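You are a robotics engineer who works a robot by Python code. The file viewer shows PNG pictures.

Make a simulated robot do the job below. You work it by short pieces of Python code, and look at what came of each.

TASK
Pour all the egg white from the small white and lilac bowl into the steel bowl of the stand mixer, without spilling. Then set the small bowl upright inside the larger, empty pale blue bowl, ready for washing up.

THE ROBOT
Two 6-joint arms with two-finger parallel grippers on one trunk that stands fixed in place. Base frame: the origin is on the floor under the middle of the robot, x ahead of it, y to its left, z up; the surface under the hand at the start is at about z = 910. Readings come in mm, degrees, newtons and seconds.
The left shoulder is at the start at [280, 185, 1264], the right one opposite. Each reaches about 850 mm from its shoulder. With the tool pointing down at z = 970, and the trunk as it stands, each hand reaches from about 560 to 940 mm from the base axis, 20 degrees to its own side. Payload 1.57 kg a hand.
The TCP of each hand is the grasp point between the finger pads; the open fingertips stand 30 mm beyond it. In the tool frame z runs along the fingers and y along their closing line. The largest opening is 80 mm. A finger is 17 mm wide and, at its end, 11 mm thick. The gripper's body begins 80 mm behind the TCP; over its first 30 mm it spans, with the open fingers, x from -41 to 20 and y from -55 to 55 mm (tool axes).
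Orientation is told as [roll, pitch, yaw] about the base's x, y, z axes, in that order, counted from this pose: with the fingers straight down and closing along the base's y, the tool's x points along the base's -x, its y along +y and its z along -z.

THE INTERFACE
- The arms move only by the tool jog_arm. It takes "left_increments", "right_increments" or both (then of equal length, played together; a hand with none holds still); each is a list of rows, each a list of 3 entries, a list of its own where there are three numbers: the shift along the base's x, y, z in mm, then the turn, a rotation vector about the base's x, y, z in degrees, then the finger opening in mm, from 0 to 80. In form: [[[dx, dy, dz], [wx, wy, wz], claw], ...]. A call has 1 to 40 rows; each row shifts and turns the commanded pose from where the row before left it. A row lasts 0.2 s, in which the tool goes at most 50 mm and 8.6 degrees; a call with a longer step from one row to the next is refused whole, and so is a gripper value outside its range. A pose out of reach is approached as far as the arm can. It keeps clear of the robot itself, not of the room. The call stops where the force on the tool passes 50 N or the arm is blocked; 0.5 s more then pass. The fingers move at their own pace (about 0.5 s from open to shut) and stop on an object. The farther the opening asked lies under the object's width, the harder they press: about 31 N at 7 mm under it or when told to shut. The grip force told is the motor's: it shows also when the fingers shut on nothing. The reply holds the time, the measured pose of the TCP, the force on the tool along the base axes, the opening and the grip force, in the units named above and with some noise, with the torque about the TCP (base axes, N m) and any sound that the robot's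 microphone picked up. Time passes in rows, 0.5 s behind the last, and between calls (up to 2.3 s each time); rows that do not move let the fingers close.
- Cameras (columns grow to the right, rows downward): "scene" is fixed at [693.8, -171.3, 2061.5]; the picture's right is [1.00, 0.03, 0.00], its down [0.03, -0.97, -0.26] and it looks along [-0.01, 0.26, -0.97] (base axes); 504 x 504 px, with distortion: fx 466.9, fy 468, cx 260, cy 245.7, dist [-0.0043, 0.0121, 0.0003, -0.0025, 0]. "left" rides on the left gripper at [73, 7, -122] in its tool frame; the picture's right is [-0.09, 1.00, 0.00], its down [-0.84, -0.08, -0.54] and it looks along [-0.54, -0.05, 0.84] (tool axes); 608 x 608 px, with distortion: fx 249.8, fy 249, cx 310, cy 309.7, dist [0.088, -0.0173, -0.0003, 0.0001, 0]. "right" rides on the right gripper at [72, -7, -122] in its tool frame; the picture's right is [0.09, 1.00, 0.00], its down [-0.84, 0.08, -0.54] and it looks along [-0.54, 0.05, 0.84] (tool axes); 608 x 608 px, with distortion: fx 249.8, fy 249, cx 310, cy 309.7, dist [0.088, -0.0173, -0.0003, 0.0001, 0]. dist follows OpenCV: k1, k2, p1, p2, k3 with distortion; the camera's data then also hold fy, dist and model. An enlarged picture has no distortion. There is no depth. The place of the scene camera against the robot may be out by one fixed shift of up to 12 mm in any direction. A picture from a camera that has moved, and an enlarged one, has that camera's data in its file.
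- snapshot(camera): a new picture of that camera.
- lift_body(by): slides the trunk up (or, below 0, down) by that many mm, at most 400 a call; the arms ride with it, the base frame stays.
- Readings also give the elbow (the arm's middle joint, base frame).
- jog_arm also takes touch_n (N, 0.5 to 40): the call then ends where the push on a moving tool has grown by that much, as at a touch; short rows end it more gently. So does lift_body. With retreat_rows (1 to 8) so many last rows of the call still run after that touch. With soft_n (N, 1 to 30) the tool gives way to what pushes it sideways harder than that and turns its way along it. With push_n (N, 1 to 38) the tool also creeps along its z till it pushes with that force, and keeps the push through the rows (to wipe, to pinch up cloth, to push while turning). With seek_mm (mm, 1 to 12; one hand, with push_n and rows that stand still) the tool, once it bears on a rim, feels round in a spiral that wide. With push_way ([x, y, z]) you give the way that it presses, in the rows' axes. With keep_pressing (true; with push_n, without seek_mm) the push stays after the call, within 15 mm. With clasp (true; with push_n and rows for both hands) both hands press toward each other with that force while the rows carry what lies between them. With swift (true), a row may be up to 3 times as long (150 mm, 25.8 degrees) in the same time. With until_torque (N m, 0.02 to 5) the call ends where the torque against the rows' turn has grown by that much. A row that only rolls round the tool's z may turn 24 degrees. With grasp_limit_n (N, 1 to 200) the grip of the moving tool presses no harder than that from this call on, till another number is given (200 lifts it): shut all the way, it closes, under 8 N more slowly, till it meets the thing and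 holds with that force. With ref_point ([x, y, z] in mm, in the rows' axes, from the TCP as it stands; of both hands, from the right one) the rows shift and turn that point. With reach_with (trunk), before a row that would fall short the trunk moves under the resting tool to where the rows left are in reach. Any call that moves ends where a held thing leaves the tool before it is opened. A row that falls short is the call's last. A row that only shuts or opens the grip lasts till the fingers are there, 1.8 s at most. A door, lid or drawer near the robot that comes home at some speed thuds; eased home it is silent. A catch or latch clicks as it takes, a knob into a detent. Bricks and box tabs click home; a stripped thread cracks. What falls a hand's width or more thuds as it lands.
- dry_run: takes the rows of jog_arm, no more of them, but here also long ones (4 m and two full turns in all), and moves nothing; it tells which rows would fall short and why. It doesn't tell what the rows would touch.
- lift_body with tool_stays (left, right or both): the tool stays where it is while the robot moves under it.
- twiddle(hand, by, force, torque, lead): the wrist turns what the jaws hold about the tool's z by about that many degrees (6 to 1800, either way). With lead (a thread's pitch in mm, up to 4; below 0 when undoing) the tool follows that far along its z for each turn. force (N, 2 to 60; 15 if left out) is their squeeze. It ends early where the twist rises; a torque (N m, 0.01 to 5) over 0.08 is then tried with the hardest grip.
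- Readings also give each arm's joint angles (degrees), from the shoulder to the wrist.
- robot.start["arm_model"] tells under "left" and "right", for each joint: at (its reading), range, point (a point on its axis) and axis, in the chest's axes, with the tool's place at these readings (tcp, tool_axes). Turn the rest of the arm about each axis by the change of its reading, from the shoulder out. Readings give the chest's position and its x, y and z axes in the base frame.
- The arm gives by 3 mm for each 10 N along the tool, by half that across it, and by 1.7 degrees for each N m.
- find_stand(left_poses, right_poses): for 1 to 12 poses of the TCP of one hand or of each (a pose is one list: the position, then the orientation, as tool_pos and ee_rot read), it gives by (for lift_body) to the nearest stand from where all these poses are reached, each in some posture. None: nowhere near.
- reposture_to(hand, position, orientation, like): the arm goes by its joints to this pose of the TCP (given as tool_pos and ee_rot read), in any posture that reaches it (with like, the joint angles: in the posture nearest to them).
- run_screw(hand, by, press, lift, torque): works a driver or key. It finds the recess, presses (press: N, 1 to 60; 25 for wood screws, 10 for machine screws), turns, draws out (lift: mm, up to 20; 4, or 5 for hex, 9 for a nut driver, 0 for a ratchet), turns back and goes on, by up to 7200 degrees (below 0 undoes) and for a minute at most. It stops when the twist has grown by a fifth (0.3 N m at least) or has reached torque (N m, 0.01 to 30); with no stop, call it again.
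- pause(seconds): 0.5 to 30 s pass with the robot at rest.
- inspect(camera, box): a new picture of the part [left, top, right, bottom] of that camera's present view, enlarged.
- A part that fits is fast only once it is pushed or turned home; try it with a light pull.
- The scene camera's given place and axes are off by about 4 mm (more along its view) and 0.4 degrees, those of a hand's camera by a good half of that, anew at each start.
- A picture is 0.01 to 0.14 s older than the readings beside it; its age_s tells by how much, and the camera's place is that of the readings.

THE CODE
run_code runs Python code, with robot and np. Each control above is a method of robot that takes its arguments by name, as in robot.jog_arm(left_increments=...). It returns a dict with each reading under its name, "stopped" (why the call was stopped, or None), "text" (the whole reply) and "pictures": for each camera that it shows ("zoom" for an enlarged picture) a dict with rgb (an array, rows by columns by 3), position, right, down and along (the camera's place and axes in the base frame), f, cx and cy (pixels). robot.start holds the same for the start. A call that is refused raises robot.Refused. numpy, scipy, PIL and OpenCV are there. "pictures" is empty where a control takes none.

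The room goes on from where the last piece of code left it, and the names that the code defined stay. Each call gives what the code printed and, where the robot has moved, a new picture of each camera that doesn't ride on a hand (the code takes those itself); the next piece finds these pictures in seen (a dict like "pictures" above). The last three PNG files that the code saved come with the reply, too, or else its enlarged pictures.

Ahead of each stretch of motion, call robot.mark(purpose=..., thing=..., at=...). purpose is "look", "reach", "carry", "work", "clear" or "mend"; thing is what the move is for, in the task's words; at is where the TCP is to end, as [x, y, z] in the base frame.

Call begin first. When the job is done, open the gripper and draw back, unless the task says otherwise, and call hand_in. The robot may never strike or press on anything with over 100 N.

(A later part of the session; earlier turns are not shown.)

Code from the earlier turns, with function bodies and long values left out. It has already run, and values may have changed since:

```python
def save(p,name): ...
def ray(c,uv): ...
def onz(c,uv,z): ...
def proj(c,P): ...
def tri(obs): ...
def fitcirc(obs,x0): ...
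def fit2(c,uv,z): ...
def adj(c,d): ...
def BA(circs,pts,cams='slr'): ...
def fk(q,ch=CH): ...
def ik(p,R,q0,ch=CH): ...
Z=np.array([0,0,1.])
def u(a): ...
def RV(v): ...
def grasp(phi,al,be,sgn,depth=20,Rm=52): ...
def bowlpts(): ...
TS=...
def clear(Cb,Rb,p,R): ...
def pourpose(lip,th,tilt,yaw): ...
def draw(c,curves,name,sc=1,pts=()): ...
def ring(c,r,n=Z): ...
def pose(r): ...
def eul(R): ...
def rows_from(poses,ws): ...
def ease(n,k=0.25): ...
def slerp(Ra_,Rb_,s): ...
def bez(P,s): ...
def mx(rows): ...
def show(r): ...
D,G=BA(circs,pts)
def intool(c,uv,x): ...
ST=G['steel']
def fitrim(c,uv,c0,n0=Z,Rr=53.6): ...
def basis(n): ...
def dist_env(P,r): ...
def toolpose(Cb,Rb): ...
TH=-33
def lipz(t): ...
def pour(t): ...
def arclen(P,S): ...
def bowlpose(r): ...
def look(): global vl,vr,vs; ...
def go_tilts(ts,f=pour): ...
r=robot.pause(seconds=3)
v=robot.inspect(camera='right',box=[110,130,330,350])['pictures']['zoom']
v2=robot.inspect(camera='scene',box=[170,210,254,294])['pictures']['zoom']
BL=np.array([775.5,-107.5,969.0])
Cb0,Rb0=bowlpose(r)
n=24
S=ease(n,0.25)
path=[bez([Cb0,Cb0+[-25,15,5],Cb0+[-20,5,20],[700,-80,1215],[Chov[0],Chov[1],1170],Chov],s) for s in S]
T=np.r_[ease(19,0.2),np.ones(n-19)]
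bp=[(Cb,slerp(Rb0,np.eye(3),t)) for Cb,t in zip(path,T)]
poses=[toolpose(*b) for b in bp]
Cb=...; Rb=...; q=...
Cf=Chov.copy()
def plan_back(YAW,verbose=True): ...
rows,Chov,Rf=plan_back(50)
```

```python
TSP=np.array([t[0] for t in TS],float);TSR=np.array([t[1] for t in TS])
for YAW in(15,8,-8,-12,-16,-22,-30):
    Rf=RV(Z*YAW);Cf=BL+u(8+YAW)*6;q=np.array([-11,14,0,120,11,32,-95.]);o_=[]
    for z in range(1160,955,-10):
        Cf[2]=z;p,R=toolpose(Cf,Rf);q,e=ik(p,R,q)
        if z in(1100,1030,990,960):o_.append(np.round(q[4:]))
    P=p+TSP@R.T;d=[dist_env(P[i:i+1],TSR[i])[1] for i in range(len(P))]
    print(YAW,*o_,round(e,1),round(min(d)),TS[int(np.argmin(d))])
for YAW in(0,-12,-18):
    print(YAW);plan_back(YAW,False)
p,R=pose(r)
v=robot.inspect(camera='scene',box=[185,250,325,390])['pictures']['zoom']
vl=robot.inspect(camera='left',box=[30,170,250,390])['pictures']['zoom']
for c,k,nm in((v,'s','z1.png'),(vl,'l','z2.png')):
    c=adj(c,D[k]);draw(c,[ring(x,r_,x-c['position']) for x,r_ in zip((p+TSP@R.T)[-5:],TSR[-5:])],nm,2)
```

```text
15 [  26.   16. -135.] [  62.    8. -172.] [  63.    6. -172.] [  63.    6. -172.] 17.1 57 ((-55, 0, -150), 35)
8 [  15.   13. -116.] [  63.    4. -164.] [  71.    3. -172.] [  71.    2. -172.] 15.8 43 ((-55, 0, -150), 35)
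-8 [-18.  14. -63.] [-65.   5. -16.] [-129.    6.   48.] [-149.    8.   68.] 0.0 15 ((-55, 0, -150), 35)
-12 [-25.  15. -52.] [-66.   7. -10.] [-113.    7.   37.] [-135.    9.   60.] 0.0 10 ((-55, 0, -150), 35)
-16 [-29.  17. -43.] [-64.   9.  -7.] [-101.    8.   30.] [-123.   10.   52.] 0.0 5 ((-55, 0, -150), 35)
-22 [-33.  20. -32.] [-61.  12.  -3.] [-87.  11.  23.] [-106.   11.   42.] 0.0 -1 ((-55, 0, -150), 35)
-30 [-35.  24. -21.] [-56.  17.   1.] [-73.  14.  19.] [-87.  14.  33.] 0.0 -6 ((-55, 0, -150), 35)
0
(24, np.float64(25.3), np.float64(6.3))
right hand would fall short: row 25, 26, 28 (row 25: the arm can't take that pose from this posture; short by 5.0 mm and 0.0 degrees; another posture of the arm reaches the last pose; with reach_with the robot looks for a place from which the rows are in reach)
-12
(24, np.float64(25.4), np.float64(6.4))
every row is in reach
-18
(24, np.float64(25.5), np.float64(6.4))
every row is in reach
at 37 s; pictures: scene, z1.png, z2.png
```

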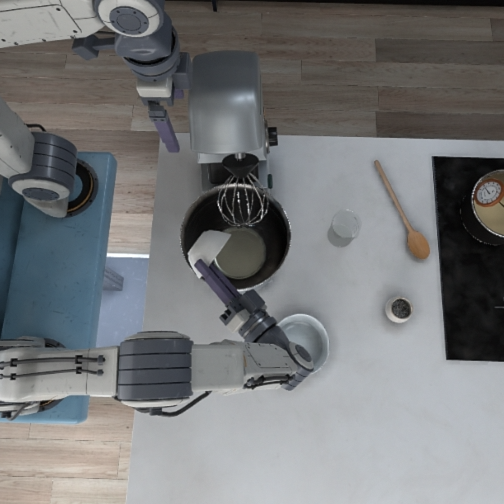

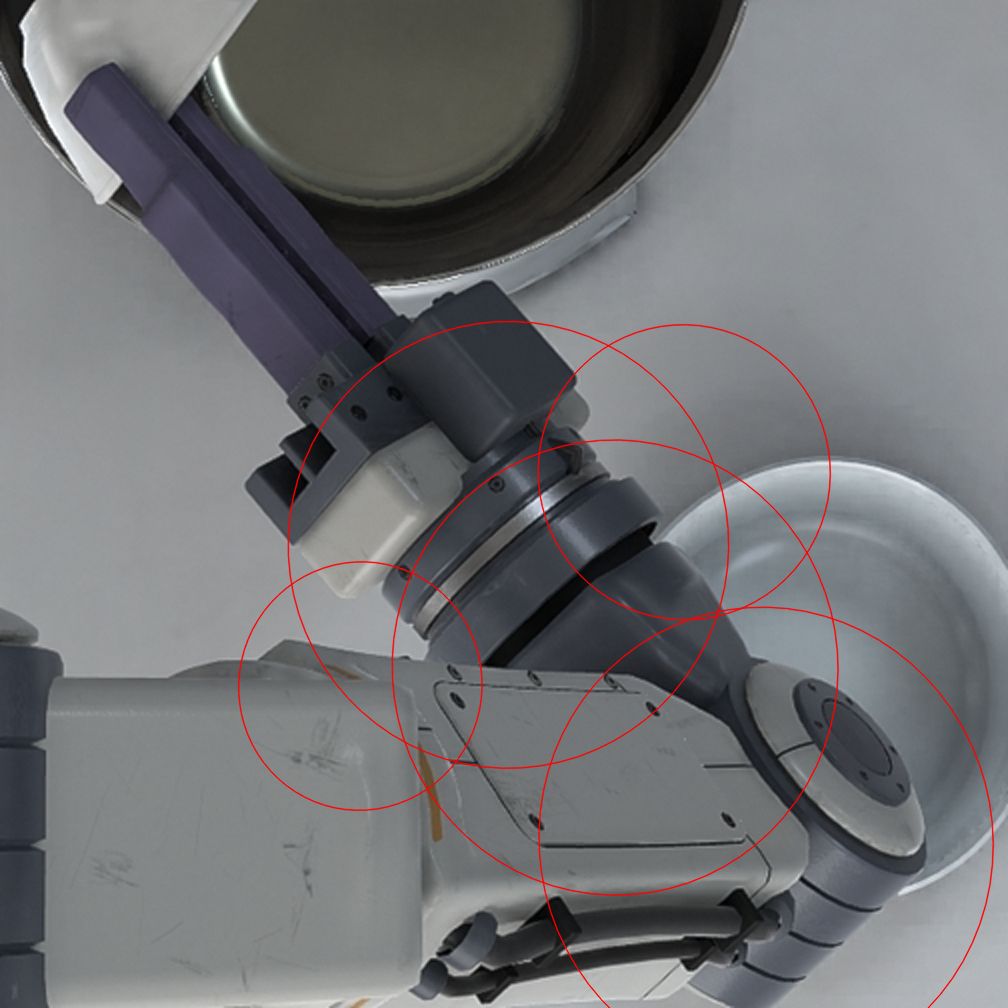

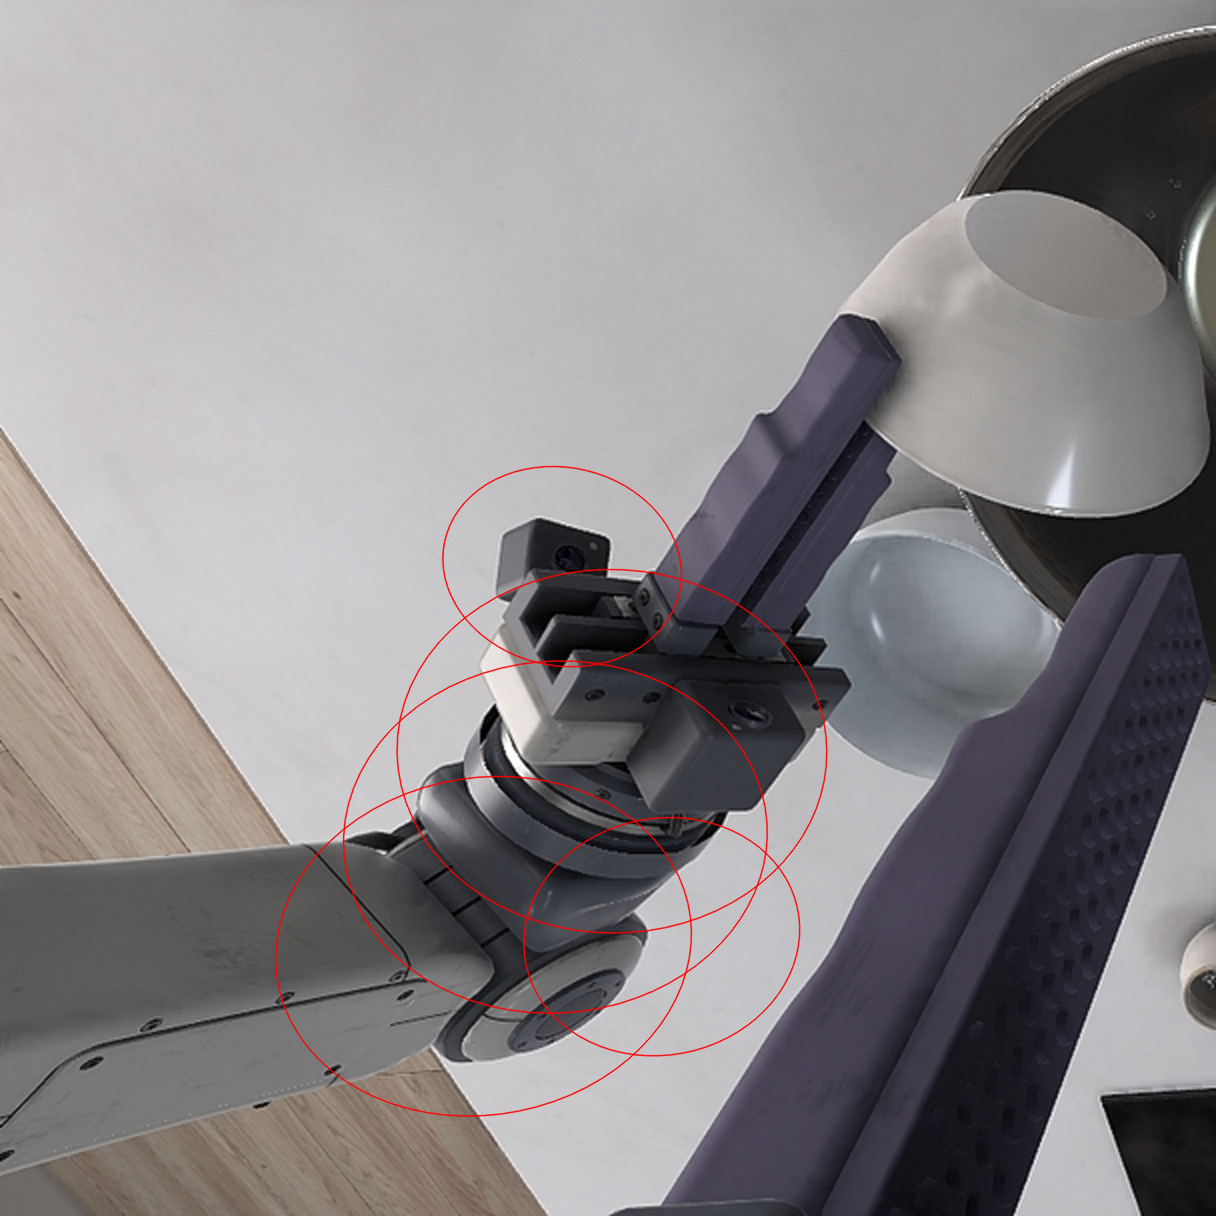

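```python
TS=[((0,0,z),18) for z in(15,0,-20,-40,-60)]+[((x,y,z),12) for x in(-10,10) for y in(-45,0,45) for z in(-88,-110)]+[((-33,y,z),12) for y in(-10,10) for z in(-88,-108)]+[((0,0,z),40) for z in(-130,-150,-170,-200)]+[((0,0,-225),48),((75,-7,-125),28)]
for YAW in(-20,-30): 
    Rf=RV(Z*YAW);Cf=BL+u(8+YAW)*6;Cf[2]=960;print(YAW,clear(Cf,Rf,*toolpose(Cf,Rf)))
rows,Chov,Rf=plan_back(-25)
```

```text
-20 [138.  44. 228.]
-30 [117.  29. 206.]
103 [ 591.   49. 1162.] [  -3.   51.    0.   97.   54.  106. -107.] 0.0 [ 18.  23. 102.]
98 [ 588.   51. 1163.] [  -4.   47.    0.  100.   53.  102. -106.] 0.0 [ 18.  23. 100.]
87 [ 582.   53. 1166.] [  -6.   38.    0.  107.   51.   91. -104.] 0.0 [18. 24. 97.]
74 [ 583.   49. 1171.] [ -8.  28.   0. 112.  48.  81. -99.] 0.0 [ 21.  27. 100.]
61 [ 596.   35. 1177.] [-11.  20.   0. 114.  43.  72. -93.] 0.0 [ 31.  31. 113.]
49 [ 619.   11. 1182.] [-13.  15.   0. 115.  35.  64. -86.] 0.0 [ 48.  31. 135.]
36 [ 651.  -17. 1183.] [-15.  13.   0. 114.  25.  56. -78.] 0.0 [ 75.  27. 163.]
23 [ 687.  -47. 1177.] [-16.  13.   0. 115.  13.  46. -69.] 0.0 [108.  38. 191.]
10 [ 723.  -74. 1160.] [-19.  16.   0. 117.  -5.  34. -53.] 0.0 [141.  57. 213.]
1 [ 754.  -95. 1131.] [-20.  22.   0. 118. -28.  25. -32.] 0.0 [139.  74. 205.]
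0 [ 774. -106. 1087.] [-18.  30.   0. 117. -39.  20. -21.] 0.0 [143.  69. 213.]
0 [ 781. -109. 1044.] [-17.  36.   0. 116. -53.  15.  -8.] 0.0 [145.  49. 216.]
0 [ 781. -109. 1026.] [-17.  39.   0. 116. -61.  14.   1.] 0.0 [139.  46. 216.]
0 [ 781. -109.  993.] [-17.  44.   0. 116. -79.  12.  20.] 0.0 [131.  40. 216.]
0 [ 781. -109.  960.] [-17.  49.   0. 114. -98.  12.  38.] 0.0 [128.  36. 217.]
(24, np.float64(25.5), np.float64(6.5))
every row is in reach
at 37 s; pictures: scene
```

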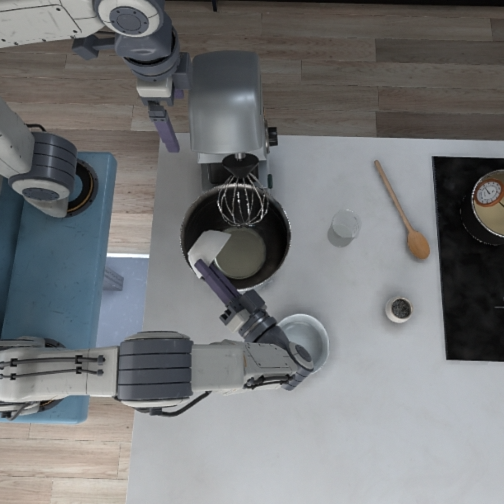

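```python
Cf=Chov.copy();Cf[2]=961
robot.mark(purpose='carry',thing='small white and lilac bowl into the pale blue bowl',at=[float(v) for v in toolpose(Cf,Rf)[0]])
r=robot.jog_arm(right_increments=rows);show(r)
def look2():
    global vr,vs,vl
    Cb,Rb=bowlpose(r);print('bowl',np.round(Cb,1),np.round(Rb[:,2],3));cur=[ring(Cb,53.5,Rb[:,2]),ring(BL,69.5)]
    vr=robot.inspect(camera='right',box=[120,100,420,400])['pictures']['zoom']
    vs=robot.inspect(camera='scene',box=[250,295,350,395])['pictures']['zoom']
    vl=robot.inspect(camera='left',box=[150,225,260,335])['pictures']['zoom']
    draw(vr,cur,'z1.png',2);draw(adj(vs,D['s']),cur,'z2.png',2);draw(adj(vl,D['l']),cur,'z3.png')
look2()
```

```text
{'stopped': None, 't': 42.4, 'right_tool_pos': [729.4, -92.4, 1036.4], 'right_ee_rot': [-21.4, 0.8, 74.8], 'right_contact_force': [0.1, -0.1, -1.2], 'right_ft_torque': [0.02, 0.08, -0.05], 'right_width': 3.6, 'right_finger_force': 30.8, 'right_joint angles': [-17.4, 39.0, 0.0, 116.1, -60.2, 13.9, -0.1], 'right_elbow': [500.6, -115.1, 1497.1], "right joints allow a turn about the tool's z of": [170.0, -170.0], 'chest position': [280.6, 0.2, 1264.0]}
bowl [ 781.1 -108.4 1025.1] [ 0.002 -0.     1.   ]
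at 43 s; pictures: scene, z1.png, z2.png, z3.png
```

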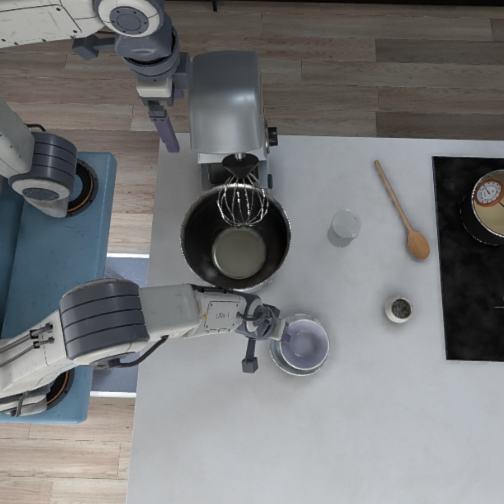

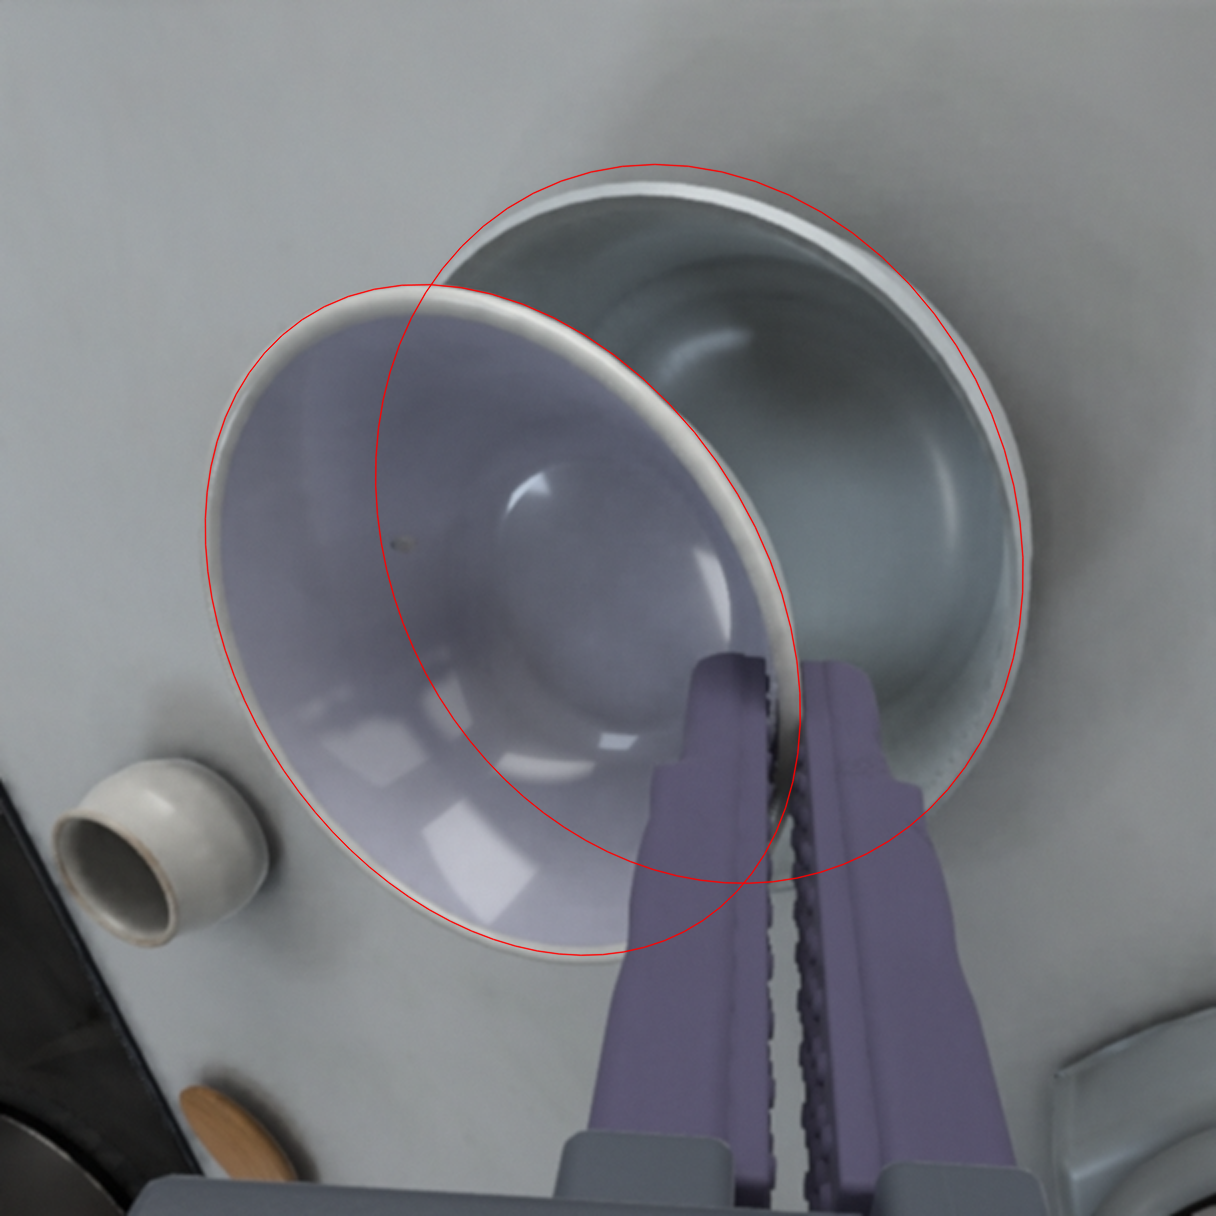

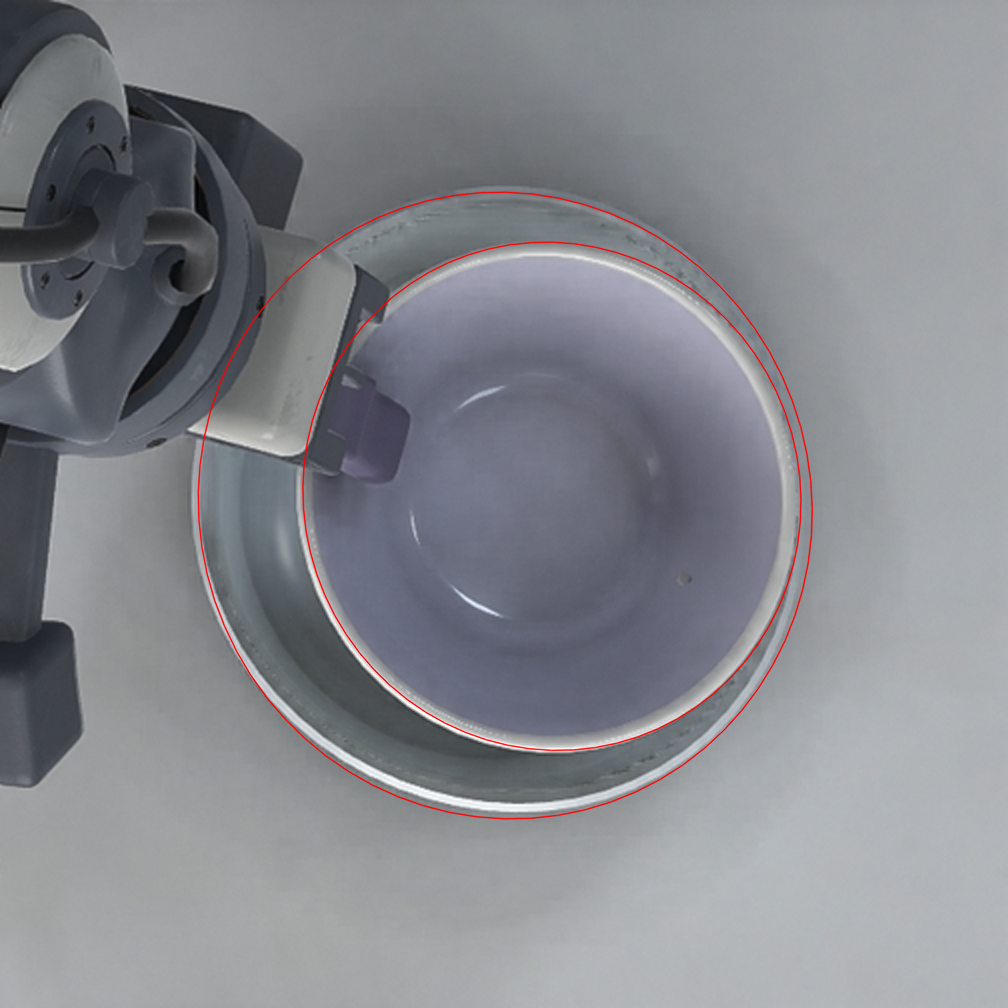

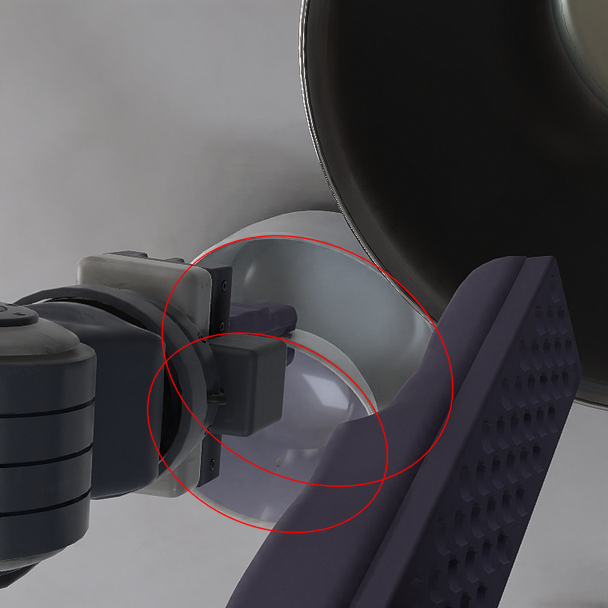

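```python
dz=[3]+[5]*9+[4,3,2.5,2]+[1.3]*10
rows=[[[0.02 if i<10 else 0,0.13 if i<10 else 0,-d],[0,0,0],0] for i,d in enumerate(dz)];print(sum(dz))
robot.mark(purpose='carry',thing='small white and lilac bowl into the pale blue bowl',at=[729.6,-91.1,970.])
r=robot.jog_arm(right_increments=rows,touch_n=2.5);show(r)
look2()
```

```text
72.5
{'stopped': "stopped in row 22 (right hand): the force on the tool changed by as much as was asked; the commanded pose now lies on the row's line, as far along as the tool got", 't': 47.6, 'right_tool_pos': [731.1, -91.1, 972.0], 'right_ee_rot': [-21.6, 0.8, 75.0], 'right_contact_force': [1.3, 0.0, 0.8], 'right_ft_torque': [0.02, 0.05, -0.01], 'right_width': 3.9, 'right_finger_force': 31.9, 'right_joint angles': [-17.5, 49.5, 0.0, 114.1, -97.3, 12.2, 38.0], 'right_elbow': [538.6, -103.7, 1452.0], "right joints allow a turn about the tool's z of": [140.0, -210.0], 'chest position': [280.5, 0.2, 1264.0]}
bowl [ 782.9 -107.   960.9] [-0.001  0.     1.   ]
at 48 s; pictures: scene, z1.png, z2.png, z3.png
```

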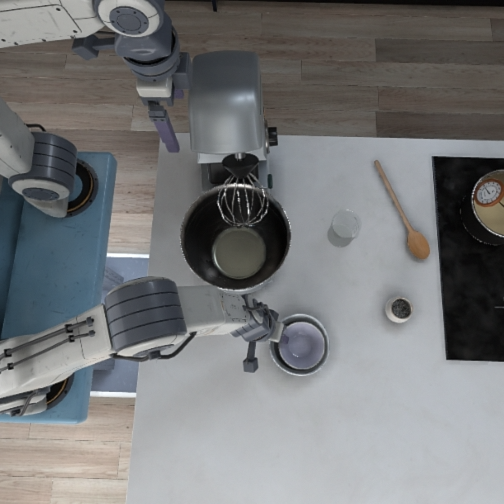

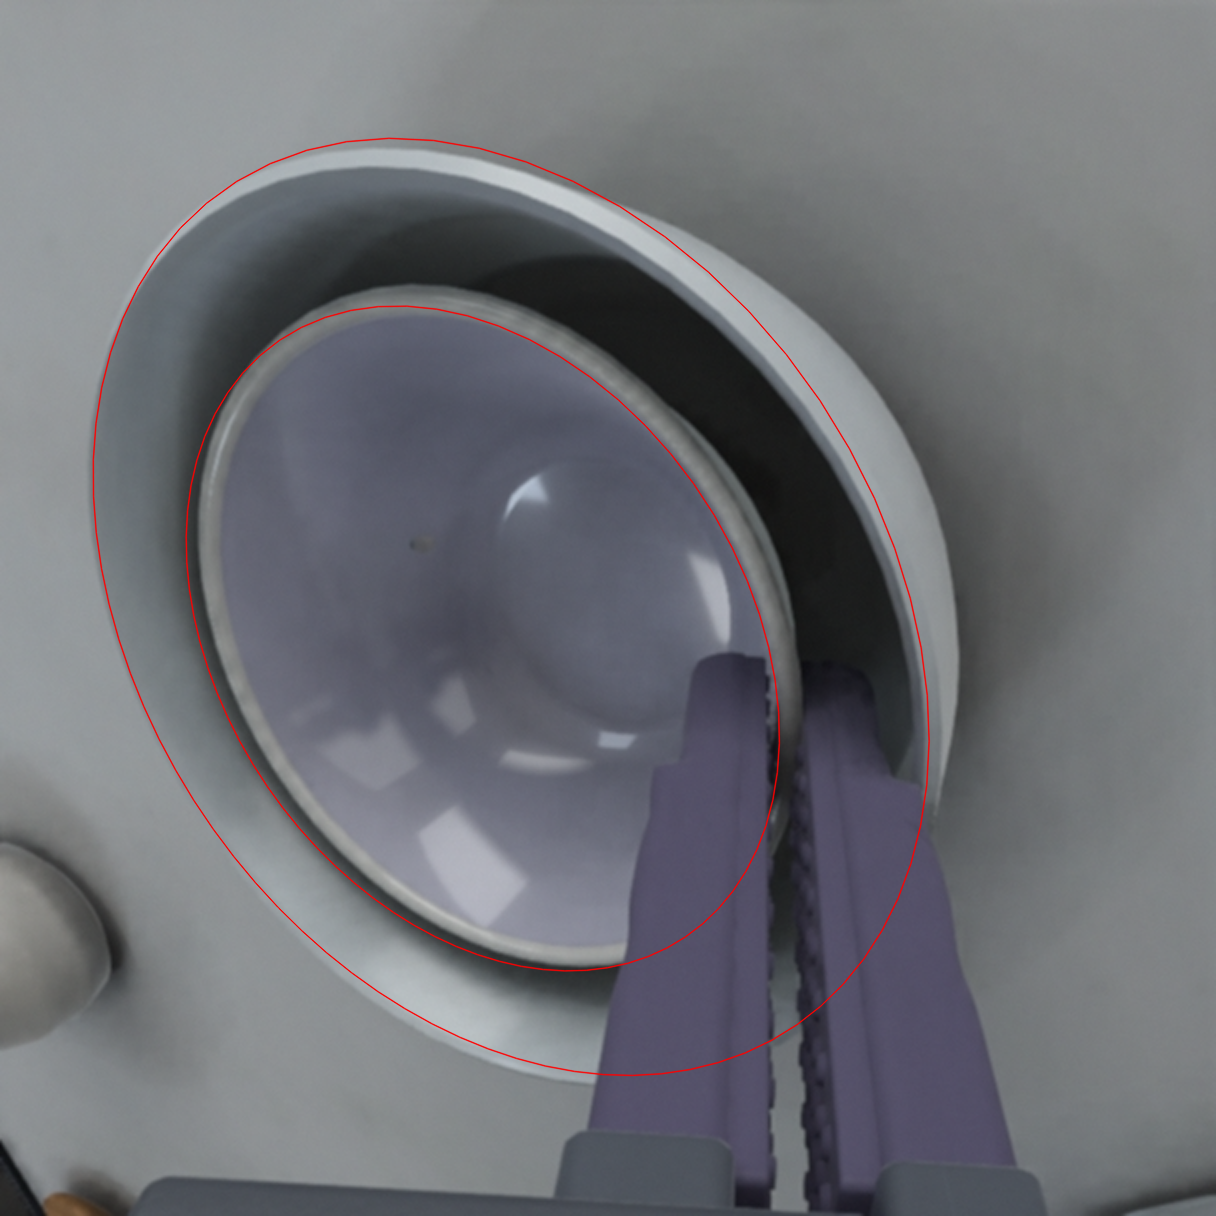

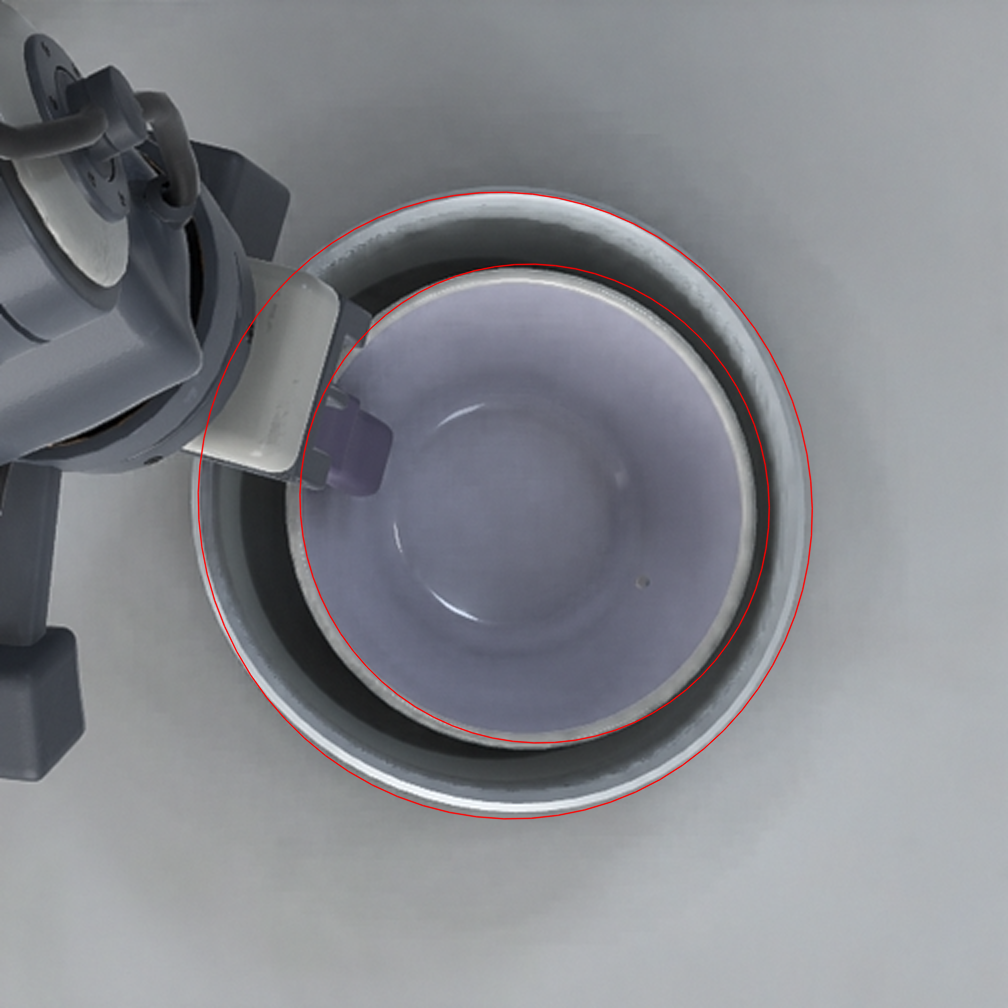

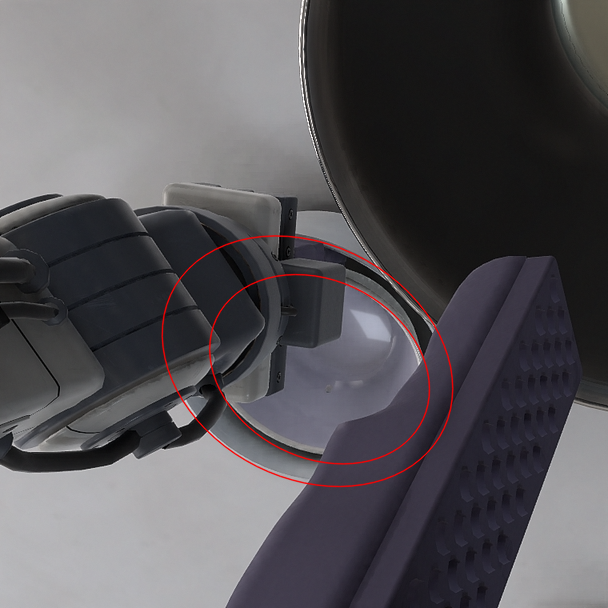

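```python
r=robot.pause(seconds=0.6);show(r)
s=robot.snapshot(camera='right');print([k for k in s])
v=robot.inspect(camera='right',box=[280,240,380,340])['pictures']['zoom']
pc,Rc=pose(r)
print(pc+Rc@np.array([72,-7,-122]),v['position'],vr['position'])
uvb=np.array([(88,470),(130,300),(220,196),(380,147),(500,162),(600,203),(110,630),(200,830),(350,985),(500,1066),(590,1084),(934,760),(900,570),(800,378)])/2-.25
cB,nB,e=fitrim(vr,uvb,BL,Rr=69.5);print(cB,nB,e)
uvs=np.array([(198,530),(235,385),(320,305),(415,284),(520,308),(620,362),(710,445),(780,570),(220,680),(290,810),(400,910),(500,956),(580,965)])/2-.25
cS,nS,e=fitrim(vr,uvs,Cf,Rr=53.5);print(cS,nS,e)
for zt,yt in((30,13),(5,13),(-5,13),(-7,17.5)):
    for xt in(-8,8):
        P=pc+Rc@np.array([xt,yt+1.4,zt]);print(zt,yt,round(P[2],1),round(np.hypot(*(P-cB)[:2]),1))
save(v,'z1.png')
```

```text
{'stopped': None, 't': 48.2, 'right_tool_pos': [731.1, -91.1, 972.0], 'right_ee_rot': [-21.6, 0.8, 75.0], 'right_contact_force': [-0.1, 0.4, 0.9], 'right_mean force': [0.91, -0.2, 1.06], 'right_ft_torque': [0.02, 0.02, 0.0], 'right_width': 3.9, 'right_finger_force': 30.6, 'right_joint angles': [-17.5, 49.5, 0.0, 114.1, -97.3, 12.1, 38.0], 'right_elbow': [538.6, -103.7, 1452.0], 'chest position': [280.5, 0.2, 1264.0]}
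['stopped', 'text', 'taken', 'pictures']
[ 675.79184888 -149.13595922 1089.00357198] [ 673.6 -151.4 1088.1] [ 673.6 -151.4 1088.1]
[ 774.88448338 -106.5280278   970.60213922] [-0.00656655 -0.0051328   0.99996527] 0.2217156549085106
[ 779.49516161 -108.72377584  960.46279828] [-0.03063927 -0.02442873  0.99923194] 0.3619406255253257
30 13 938.7 49.9
30 13 938.9 48.9
5 13 961.9 59.0
5 13 962.2 58.0
-5 13 971.2 62.6
-5 13 971.5 61.7
-7 17.5 971.4 67.4
-7 17.5 971.7 66.6
at 48 s; pictures: scene, z1.png
```

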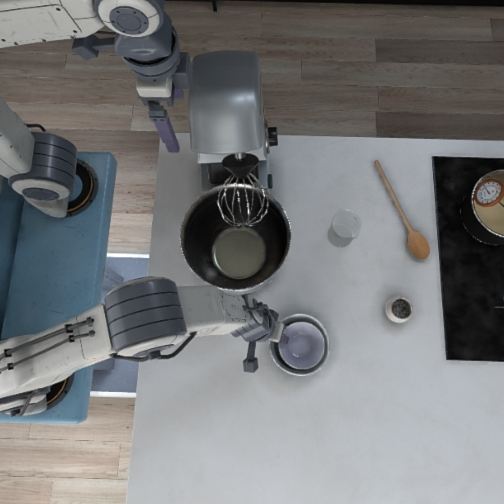

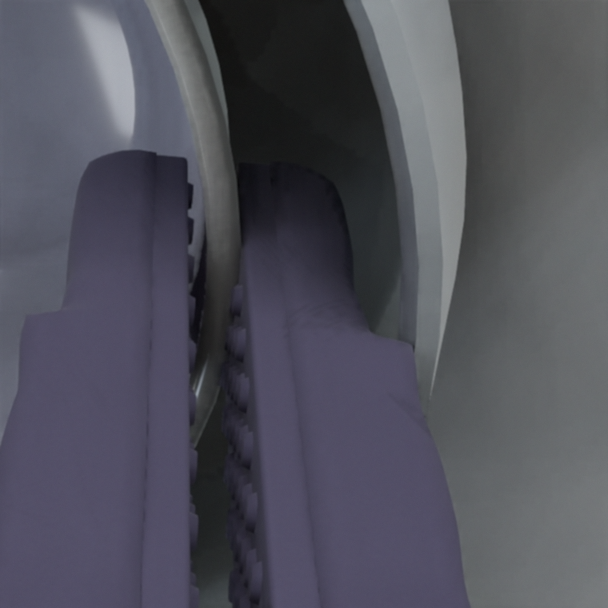

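```python
e_=u(-15)
rows=[[list(e_*2.0),[0,0,0],0],[list(e_*2.0-Z*0.3),[0,0,0],0]]+[[[0,0,-1.0],[0,0,0],0]]*7
robot.mark(purpose='carry',thing='small white and lilac bowl into the pale blue bowl',at=[735.,-92.1,968.])
r=robot.jog_arm(right_increments=rows,touch_n=3);show(r)
v=robot.inspect(camera='right',box=[280,240,380,340])['pictures']['zoom']
look2();save(v,'z3.png')
```

```text
{'stopped': "stopped in row 3 (right hand): the force on the tool changed by as much as was asked; the commanded pose now lies on the row's line, as far along as the tool got", 't': 49.4, 'right_tool_pos': [730.0, -92.1, 970.9], 'right_ee_rot': [-21.6, 0.8, 75.0], 'right_contact_force': [1.4, -1.1, 1.3], 'right_ft_torque': [0.05, 0.09, -0.02], 'right_width': 3.9, 'right_finger_force': 31.4, 'right_joint angles': [-17.5, 49.5, 0.0, 114.0, -96.7, 12.1, 37.4], 'right_elbow': [538.6, -103.7, 1452.0], "right joints allow a turn about the tool's z of": [140.0, -210.0], 'chest position': [280.5, 0.2, 1264.0]}
bowl [ 781.8 -108.   959.8] [-0.001  0.     1.   ]
at 50 s; pictures: scene, z1.png, z2.png, z3.png
```

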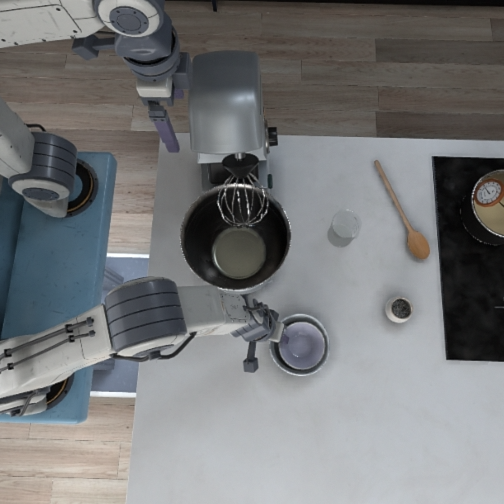

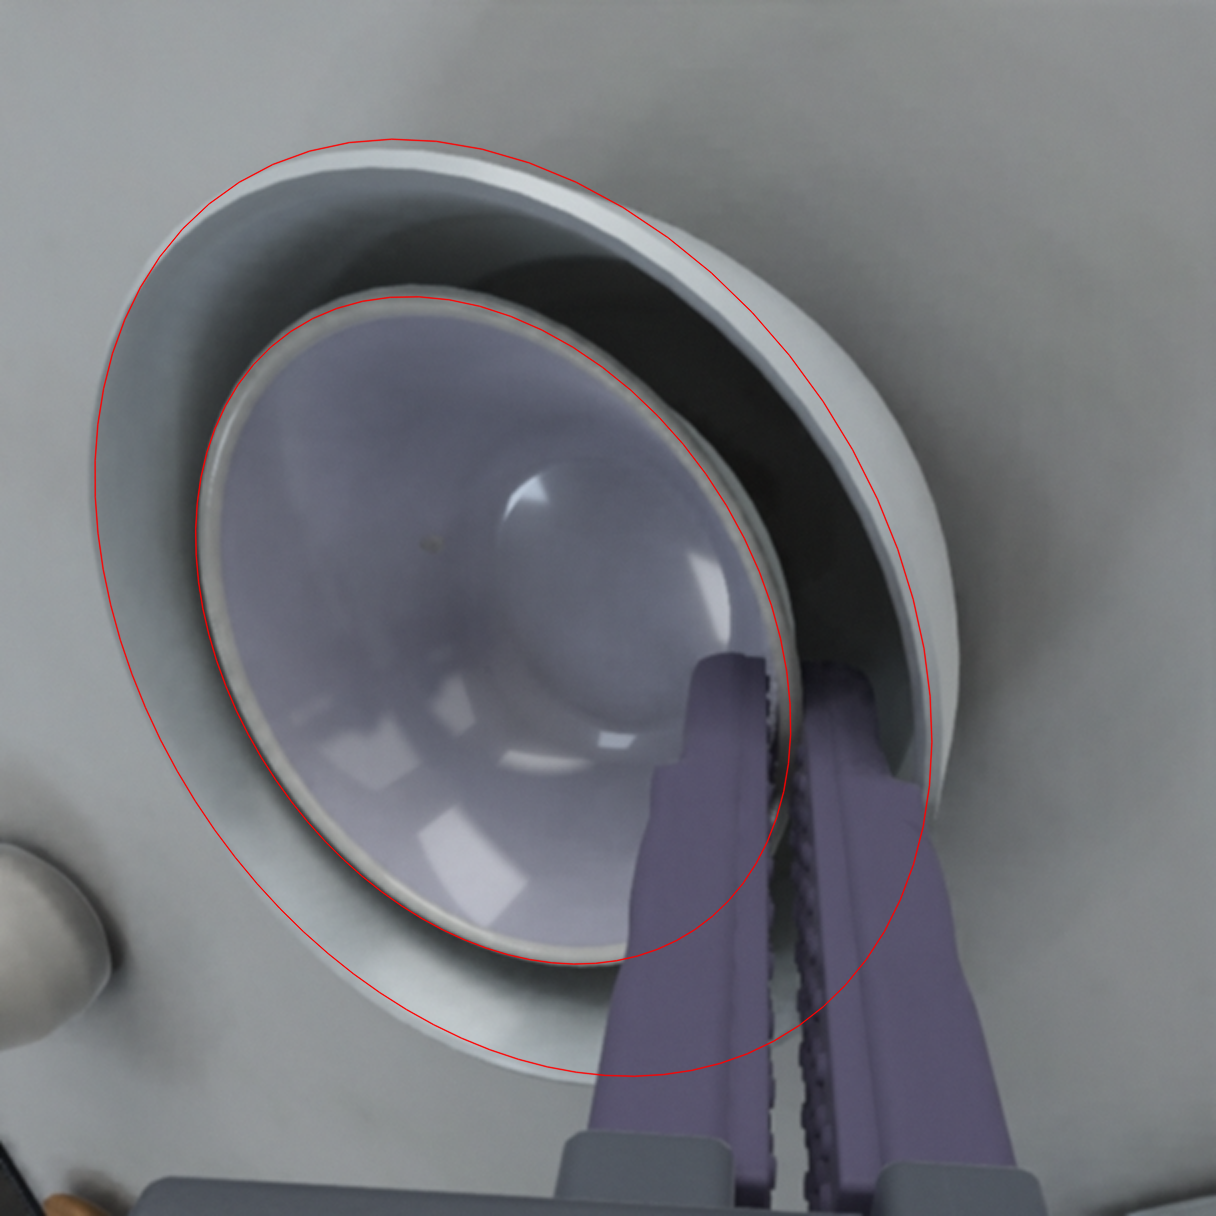

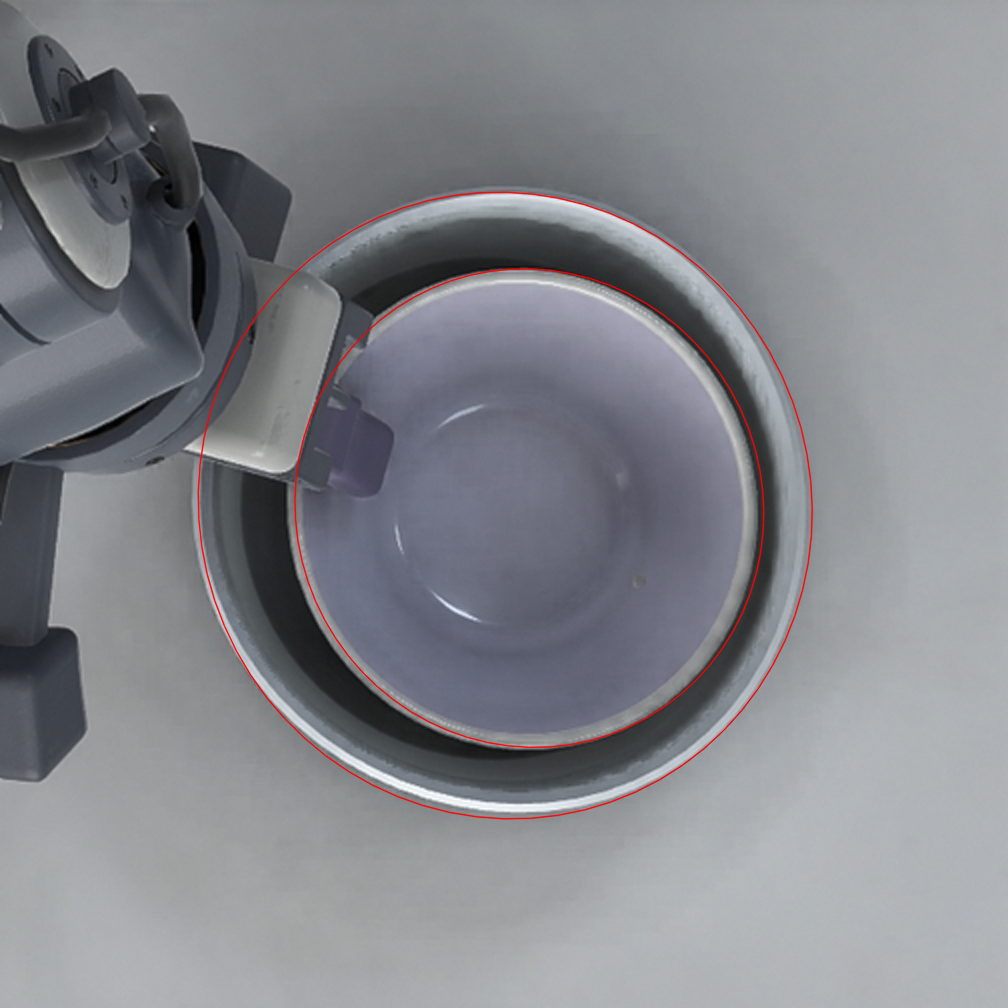

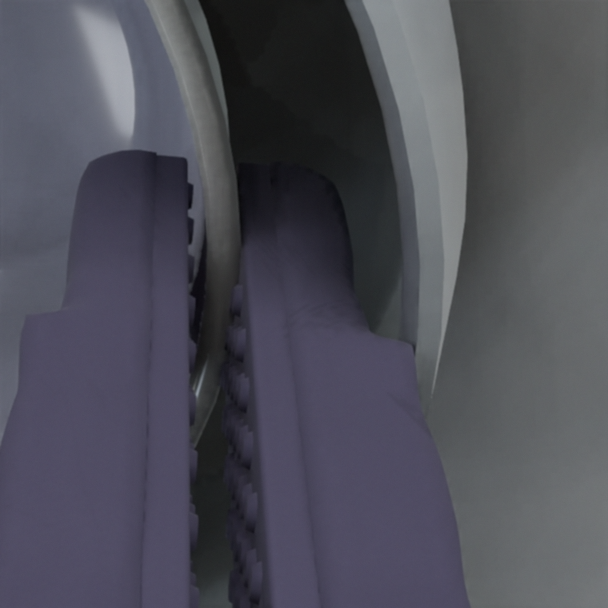

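```python
pc,Rc=pose(r);nn=Rc[:,1];zz=Rc[:,2]
way=[pc,pc-nn*1.8-zz*0.3,pc-nn*3.5-zz*1.5,pc-nn*3-zz*6,pc-nn*2.5-zz*15,pc-nn*2.5-zz*28]
pe=pc+np.array([-5,-45,165])
tail=[bez([way[-1],way[-1]-zz*22+Z*20,pe],s) for s in(0.2,0.4,0.58,0.75,0.88,0.96,1)]
way+=tail
ws=[13]*6+[40]+[80]*5
rows=rows_from([(p,Rc) for p in way],ws);print(mx(rows))
q=np.array(r['right_joint angles']);TSP=np.array([t[0] for t in TS],float);TSR=np.array([t[1] for t in TS])
for p in way:
    q,e=ik(p,Rc,q);print(np.round(p),np.round(q),np.round(dist_env(p+TSP@Rc.T,TSR)))
print(robot.dry_run(right_increments=rows)['text'])
```

```text
(12, np.float64(28.9), np.float64(0.0))
[730. -92. 971.] [-17.  50.   0. 114. -98.  12.  38.] [126.  35. 216.]
[732. -92. 972.] [-17.  49.   0. 114. -97.  12.  37.] [127.  36. 216.]
[733. -93. 974.] [-17.  49.   0. 114. -95.  12.  35.] [127.  37. 216.]
[731. -92. 978.] [-17.  49.   0. 114. -94.  12.  34.] [127.  36. 215.]
[727. -91. 986.] [-18.  47.   0. 115. -92.  12.  32.] [126.  36. 214.]
[722. -90. 998.] [-18.  45.   0. 117. -87.  12.  28.] [126.  34. 212.]
[ 720.  -91. 1016.] [-18.  42.   0. 118. -78.  12.  19.] [131.  35. 214.]
[ 719.  -96. 1039.] [-17.  38.   0. 119. -66.  13.   6.] [142.  45. 219.]
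[ 719. -104. 1064.] [-16.  34.   0. 119. -54.  14.  -8.] [157.  61. 227.]
[ 721. -115. 1091.] [-14.  30.   0. 119. -42.  17. -21.] [168.  83. 238.]
[ 723. -126. 1113.] [-13.  26.   0. 119. -34.  19. -31.] [180. 105. 249.]
[ 724. -133. 1128.] [-12.  25.   0. 118. -30.  21. -37.] [190. 120. 256.]
[ 725. -137. 1136.] [-11.  24.   0. 118. -28.  22. -40.] [196. 129. 260.]
every row is in reach
at 50 s; pictures: scene
```

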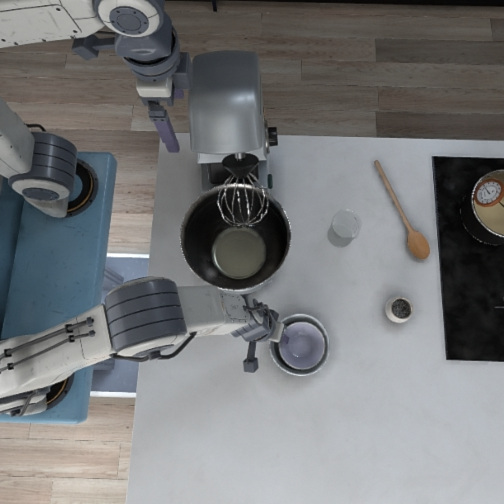

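```python
robot.mark(purpose='clear',thing='small white and lilac bowl',at=[float(v) for v in pe])
r=robot.jog_arm(right_increments=rows[:2]);show(r)
v=robot.inspect(camera='right',box=[120,100,420,400])['pictures']['zoom'];draw(v,[],'z1.png',2)
```

```text
{'stopped': None, 't': 51.2, 'right_tool_pos': [732.8, -93.2, 973.5], 'right_ee_rot': [-21.3, 0.8, 75.0], 'right_contact_force': [-0.6, -0.3, 0.9], 'right_ft_torque': [0.04, -0.02, 0.03], 'right_width': 12.9, 'right_finger_force': 0.3, 'right_joint angles': [-17.2, 49.3, 0.0, 113.6, -93.8, 12.0, 34.1], 'right_elbow': [541.2, -102.8, 1451.3], "right joints allow a turn about the tool's z of": [140.0, -210.0], 'chest position': [280.5, 0.2, 1264.0]}
at 51 s; pictures: scene, z1.png
```

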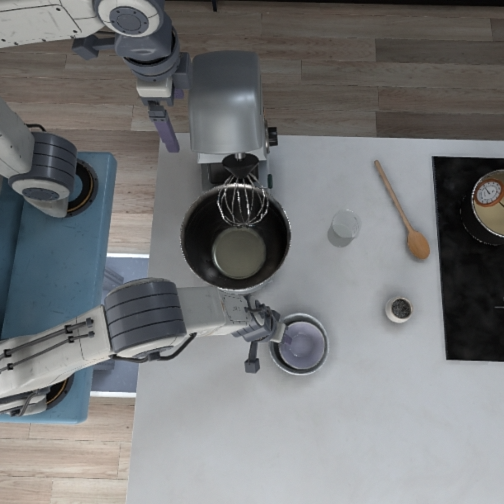

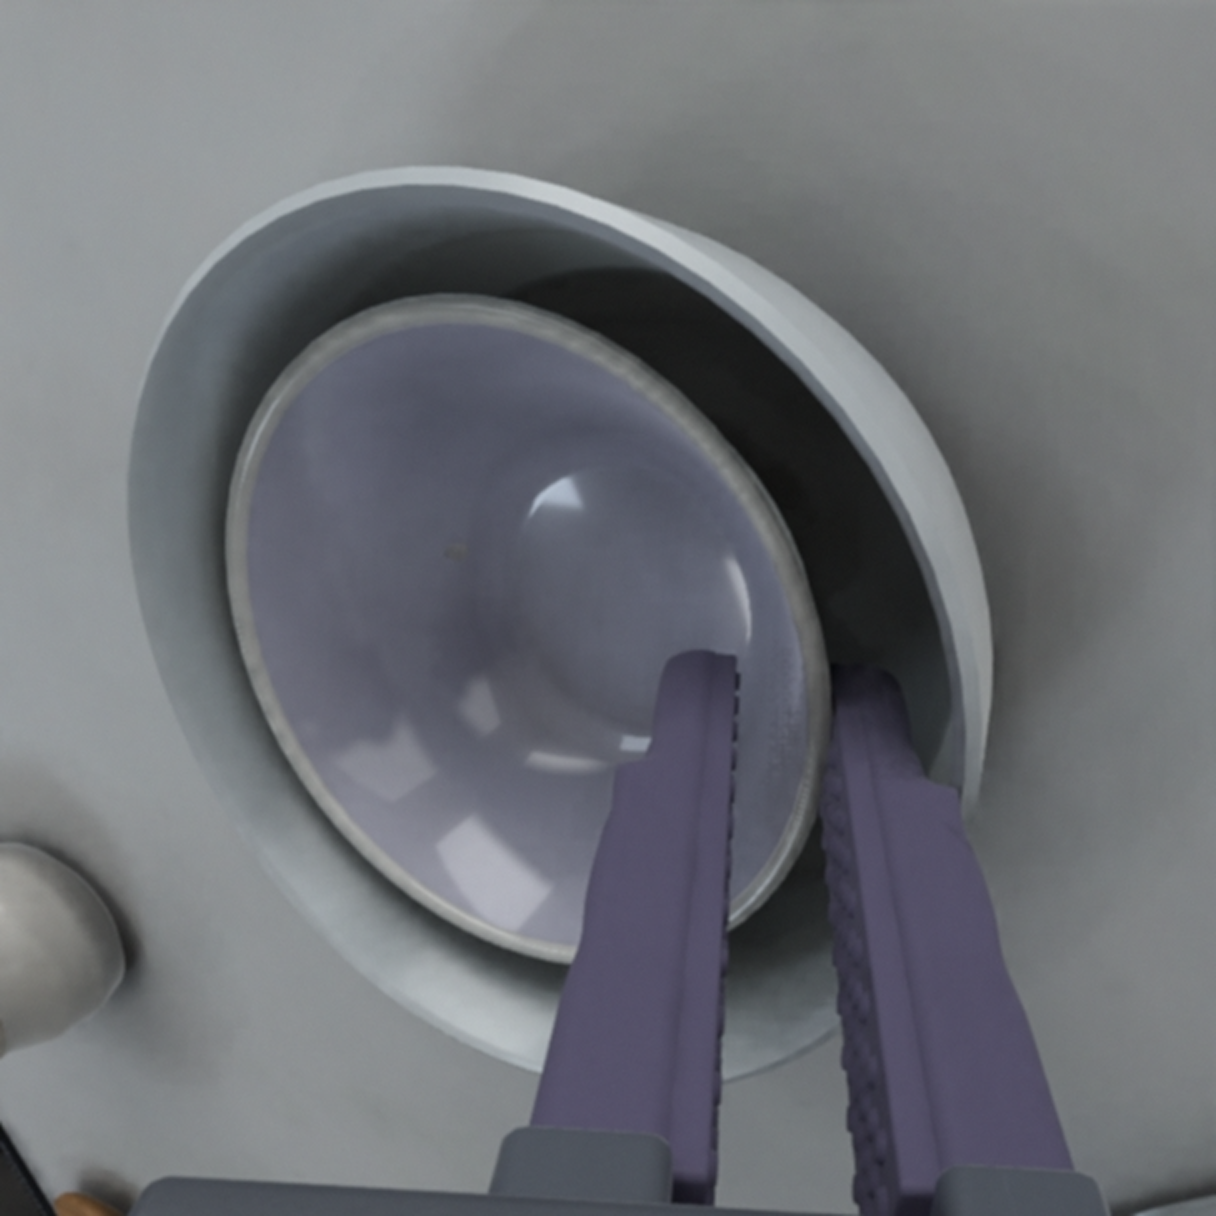

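```python
robot.mark(purpose='clear',thing='small white and lilac bowl',at=[float(v) for v in pe])
r=robot.jog_arm(right_increments=rows[2:]);show(r)
v=robot.snapshot(camera='right')['pictures']['right'];draw(v,[],'z1.png',2)
vs=robot.inspect(camera='scene',box=[140,160,370,390])['pictures']['zoom'];draw(adj(vs,D['s']),[ring(G['blue'][:3],69.5)],'z2.png',2)
vl=robot.inspect(camera='left',box=[150,90,390,330])['pictures']['zoom'];save(vl,'z3.png')
```

```text
{'stopped': None, 't': 53.7, 'right_tool_pos': [725.8, -135.7, 1134.5], 'right_ee_rot': [-21.5, 0.7, 74.9], 'right_contact_force': [0.6, -0.1, 0.7], 'right_ft_torque': [-0.02, -0.03, 0.01], 'right_width': 79.6, 'right_finger_force': 0.1, 'right_joint angles': [-11.3, 23.7, 0.0, 117.9, -28.1, 21.7, -39.1], 'right_elbow': [439.8, -150.4, 1548.7], "right joints allow a turn about the tool's z of": [210.0, -130.0], 'chest position': [280.6, 0.2, 1264.0]}
at 54 s; pictures: scene, z1.png, z2.png, z3.png
```

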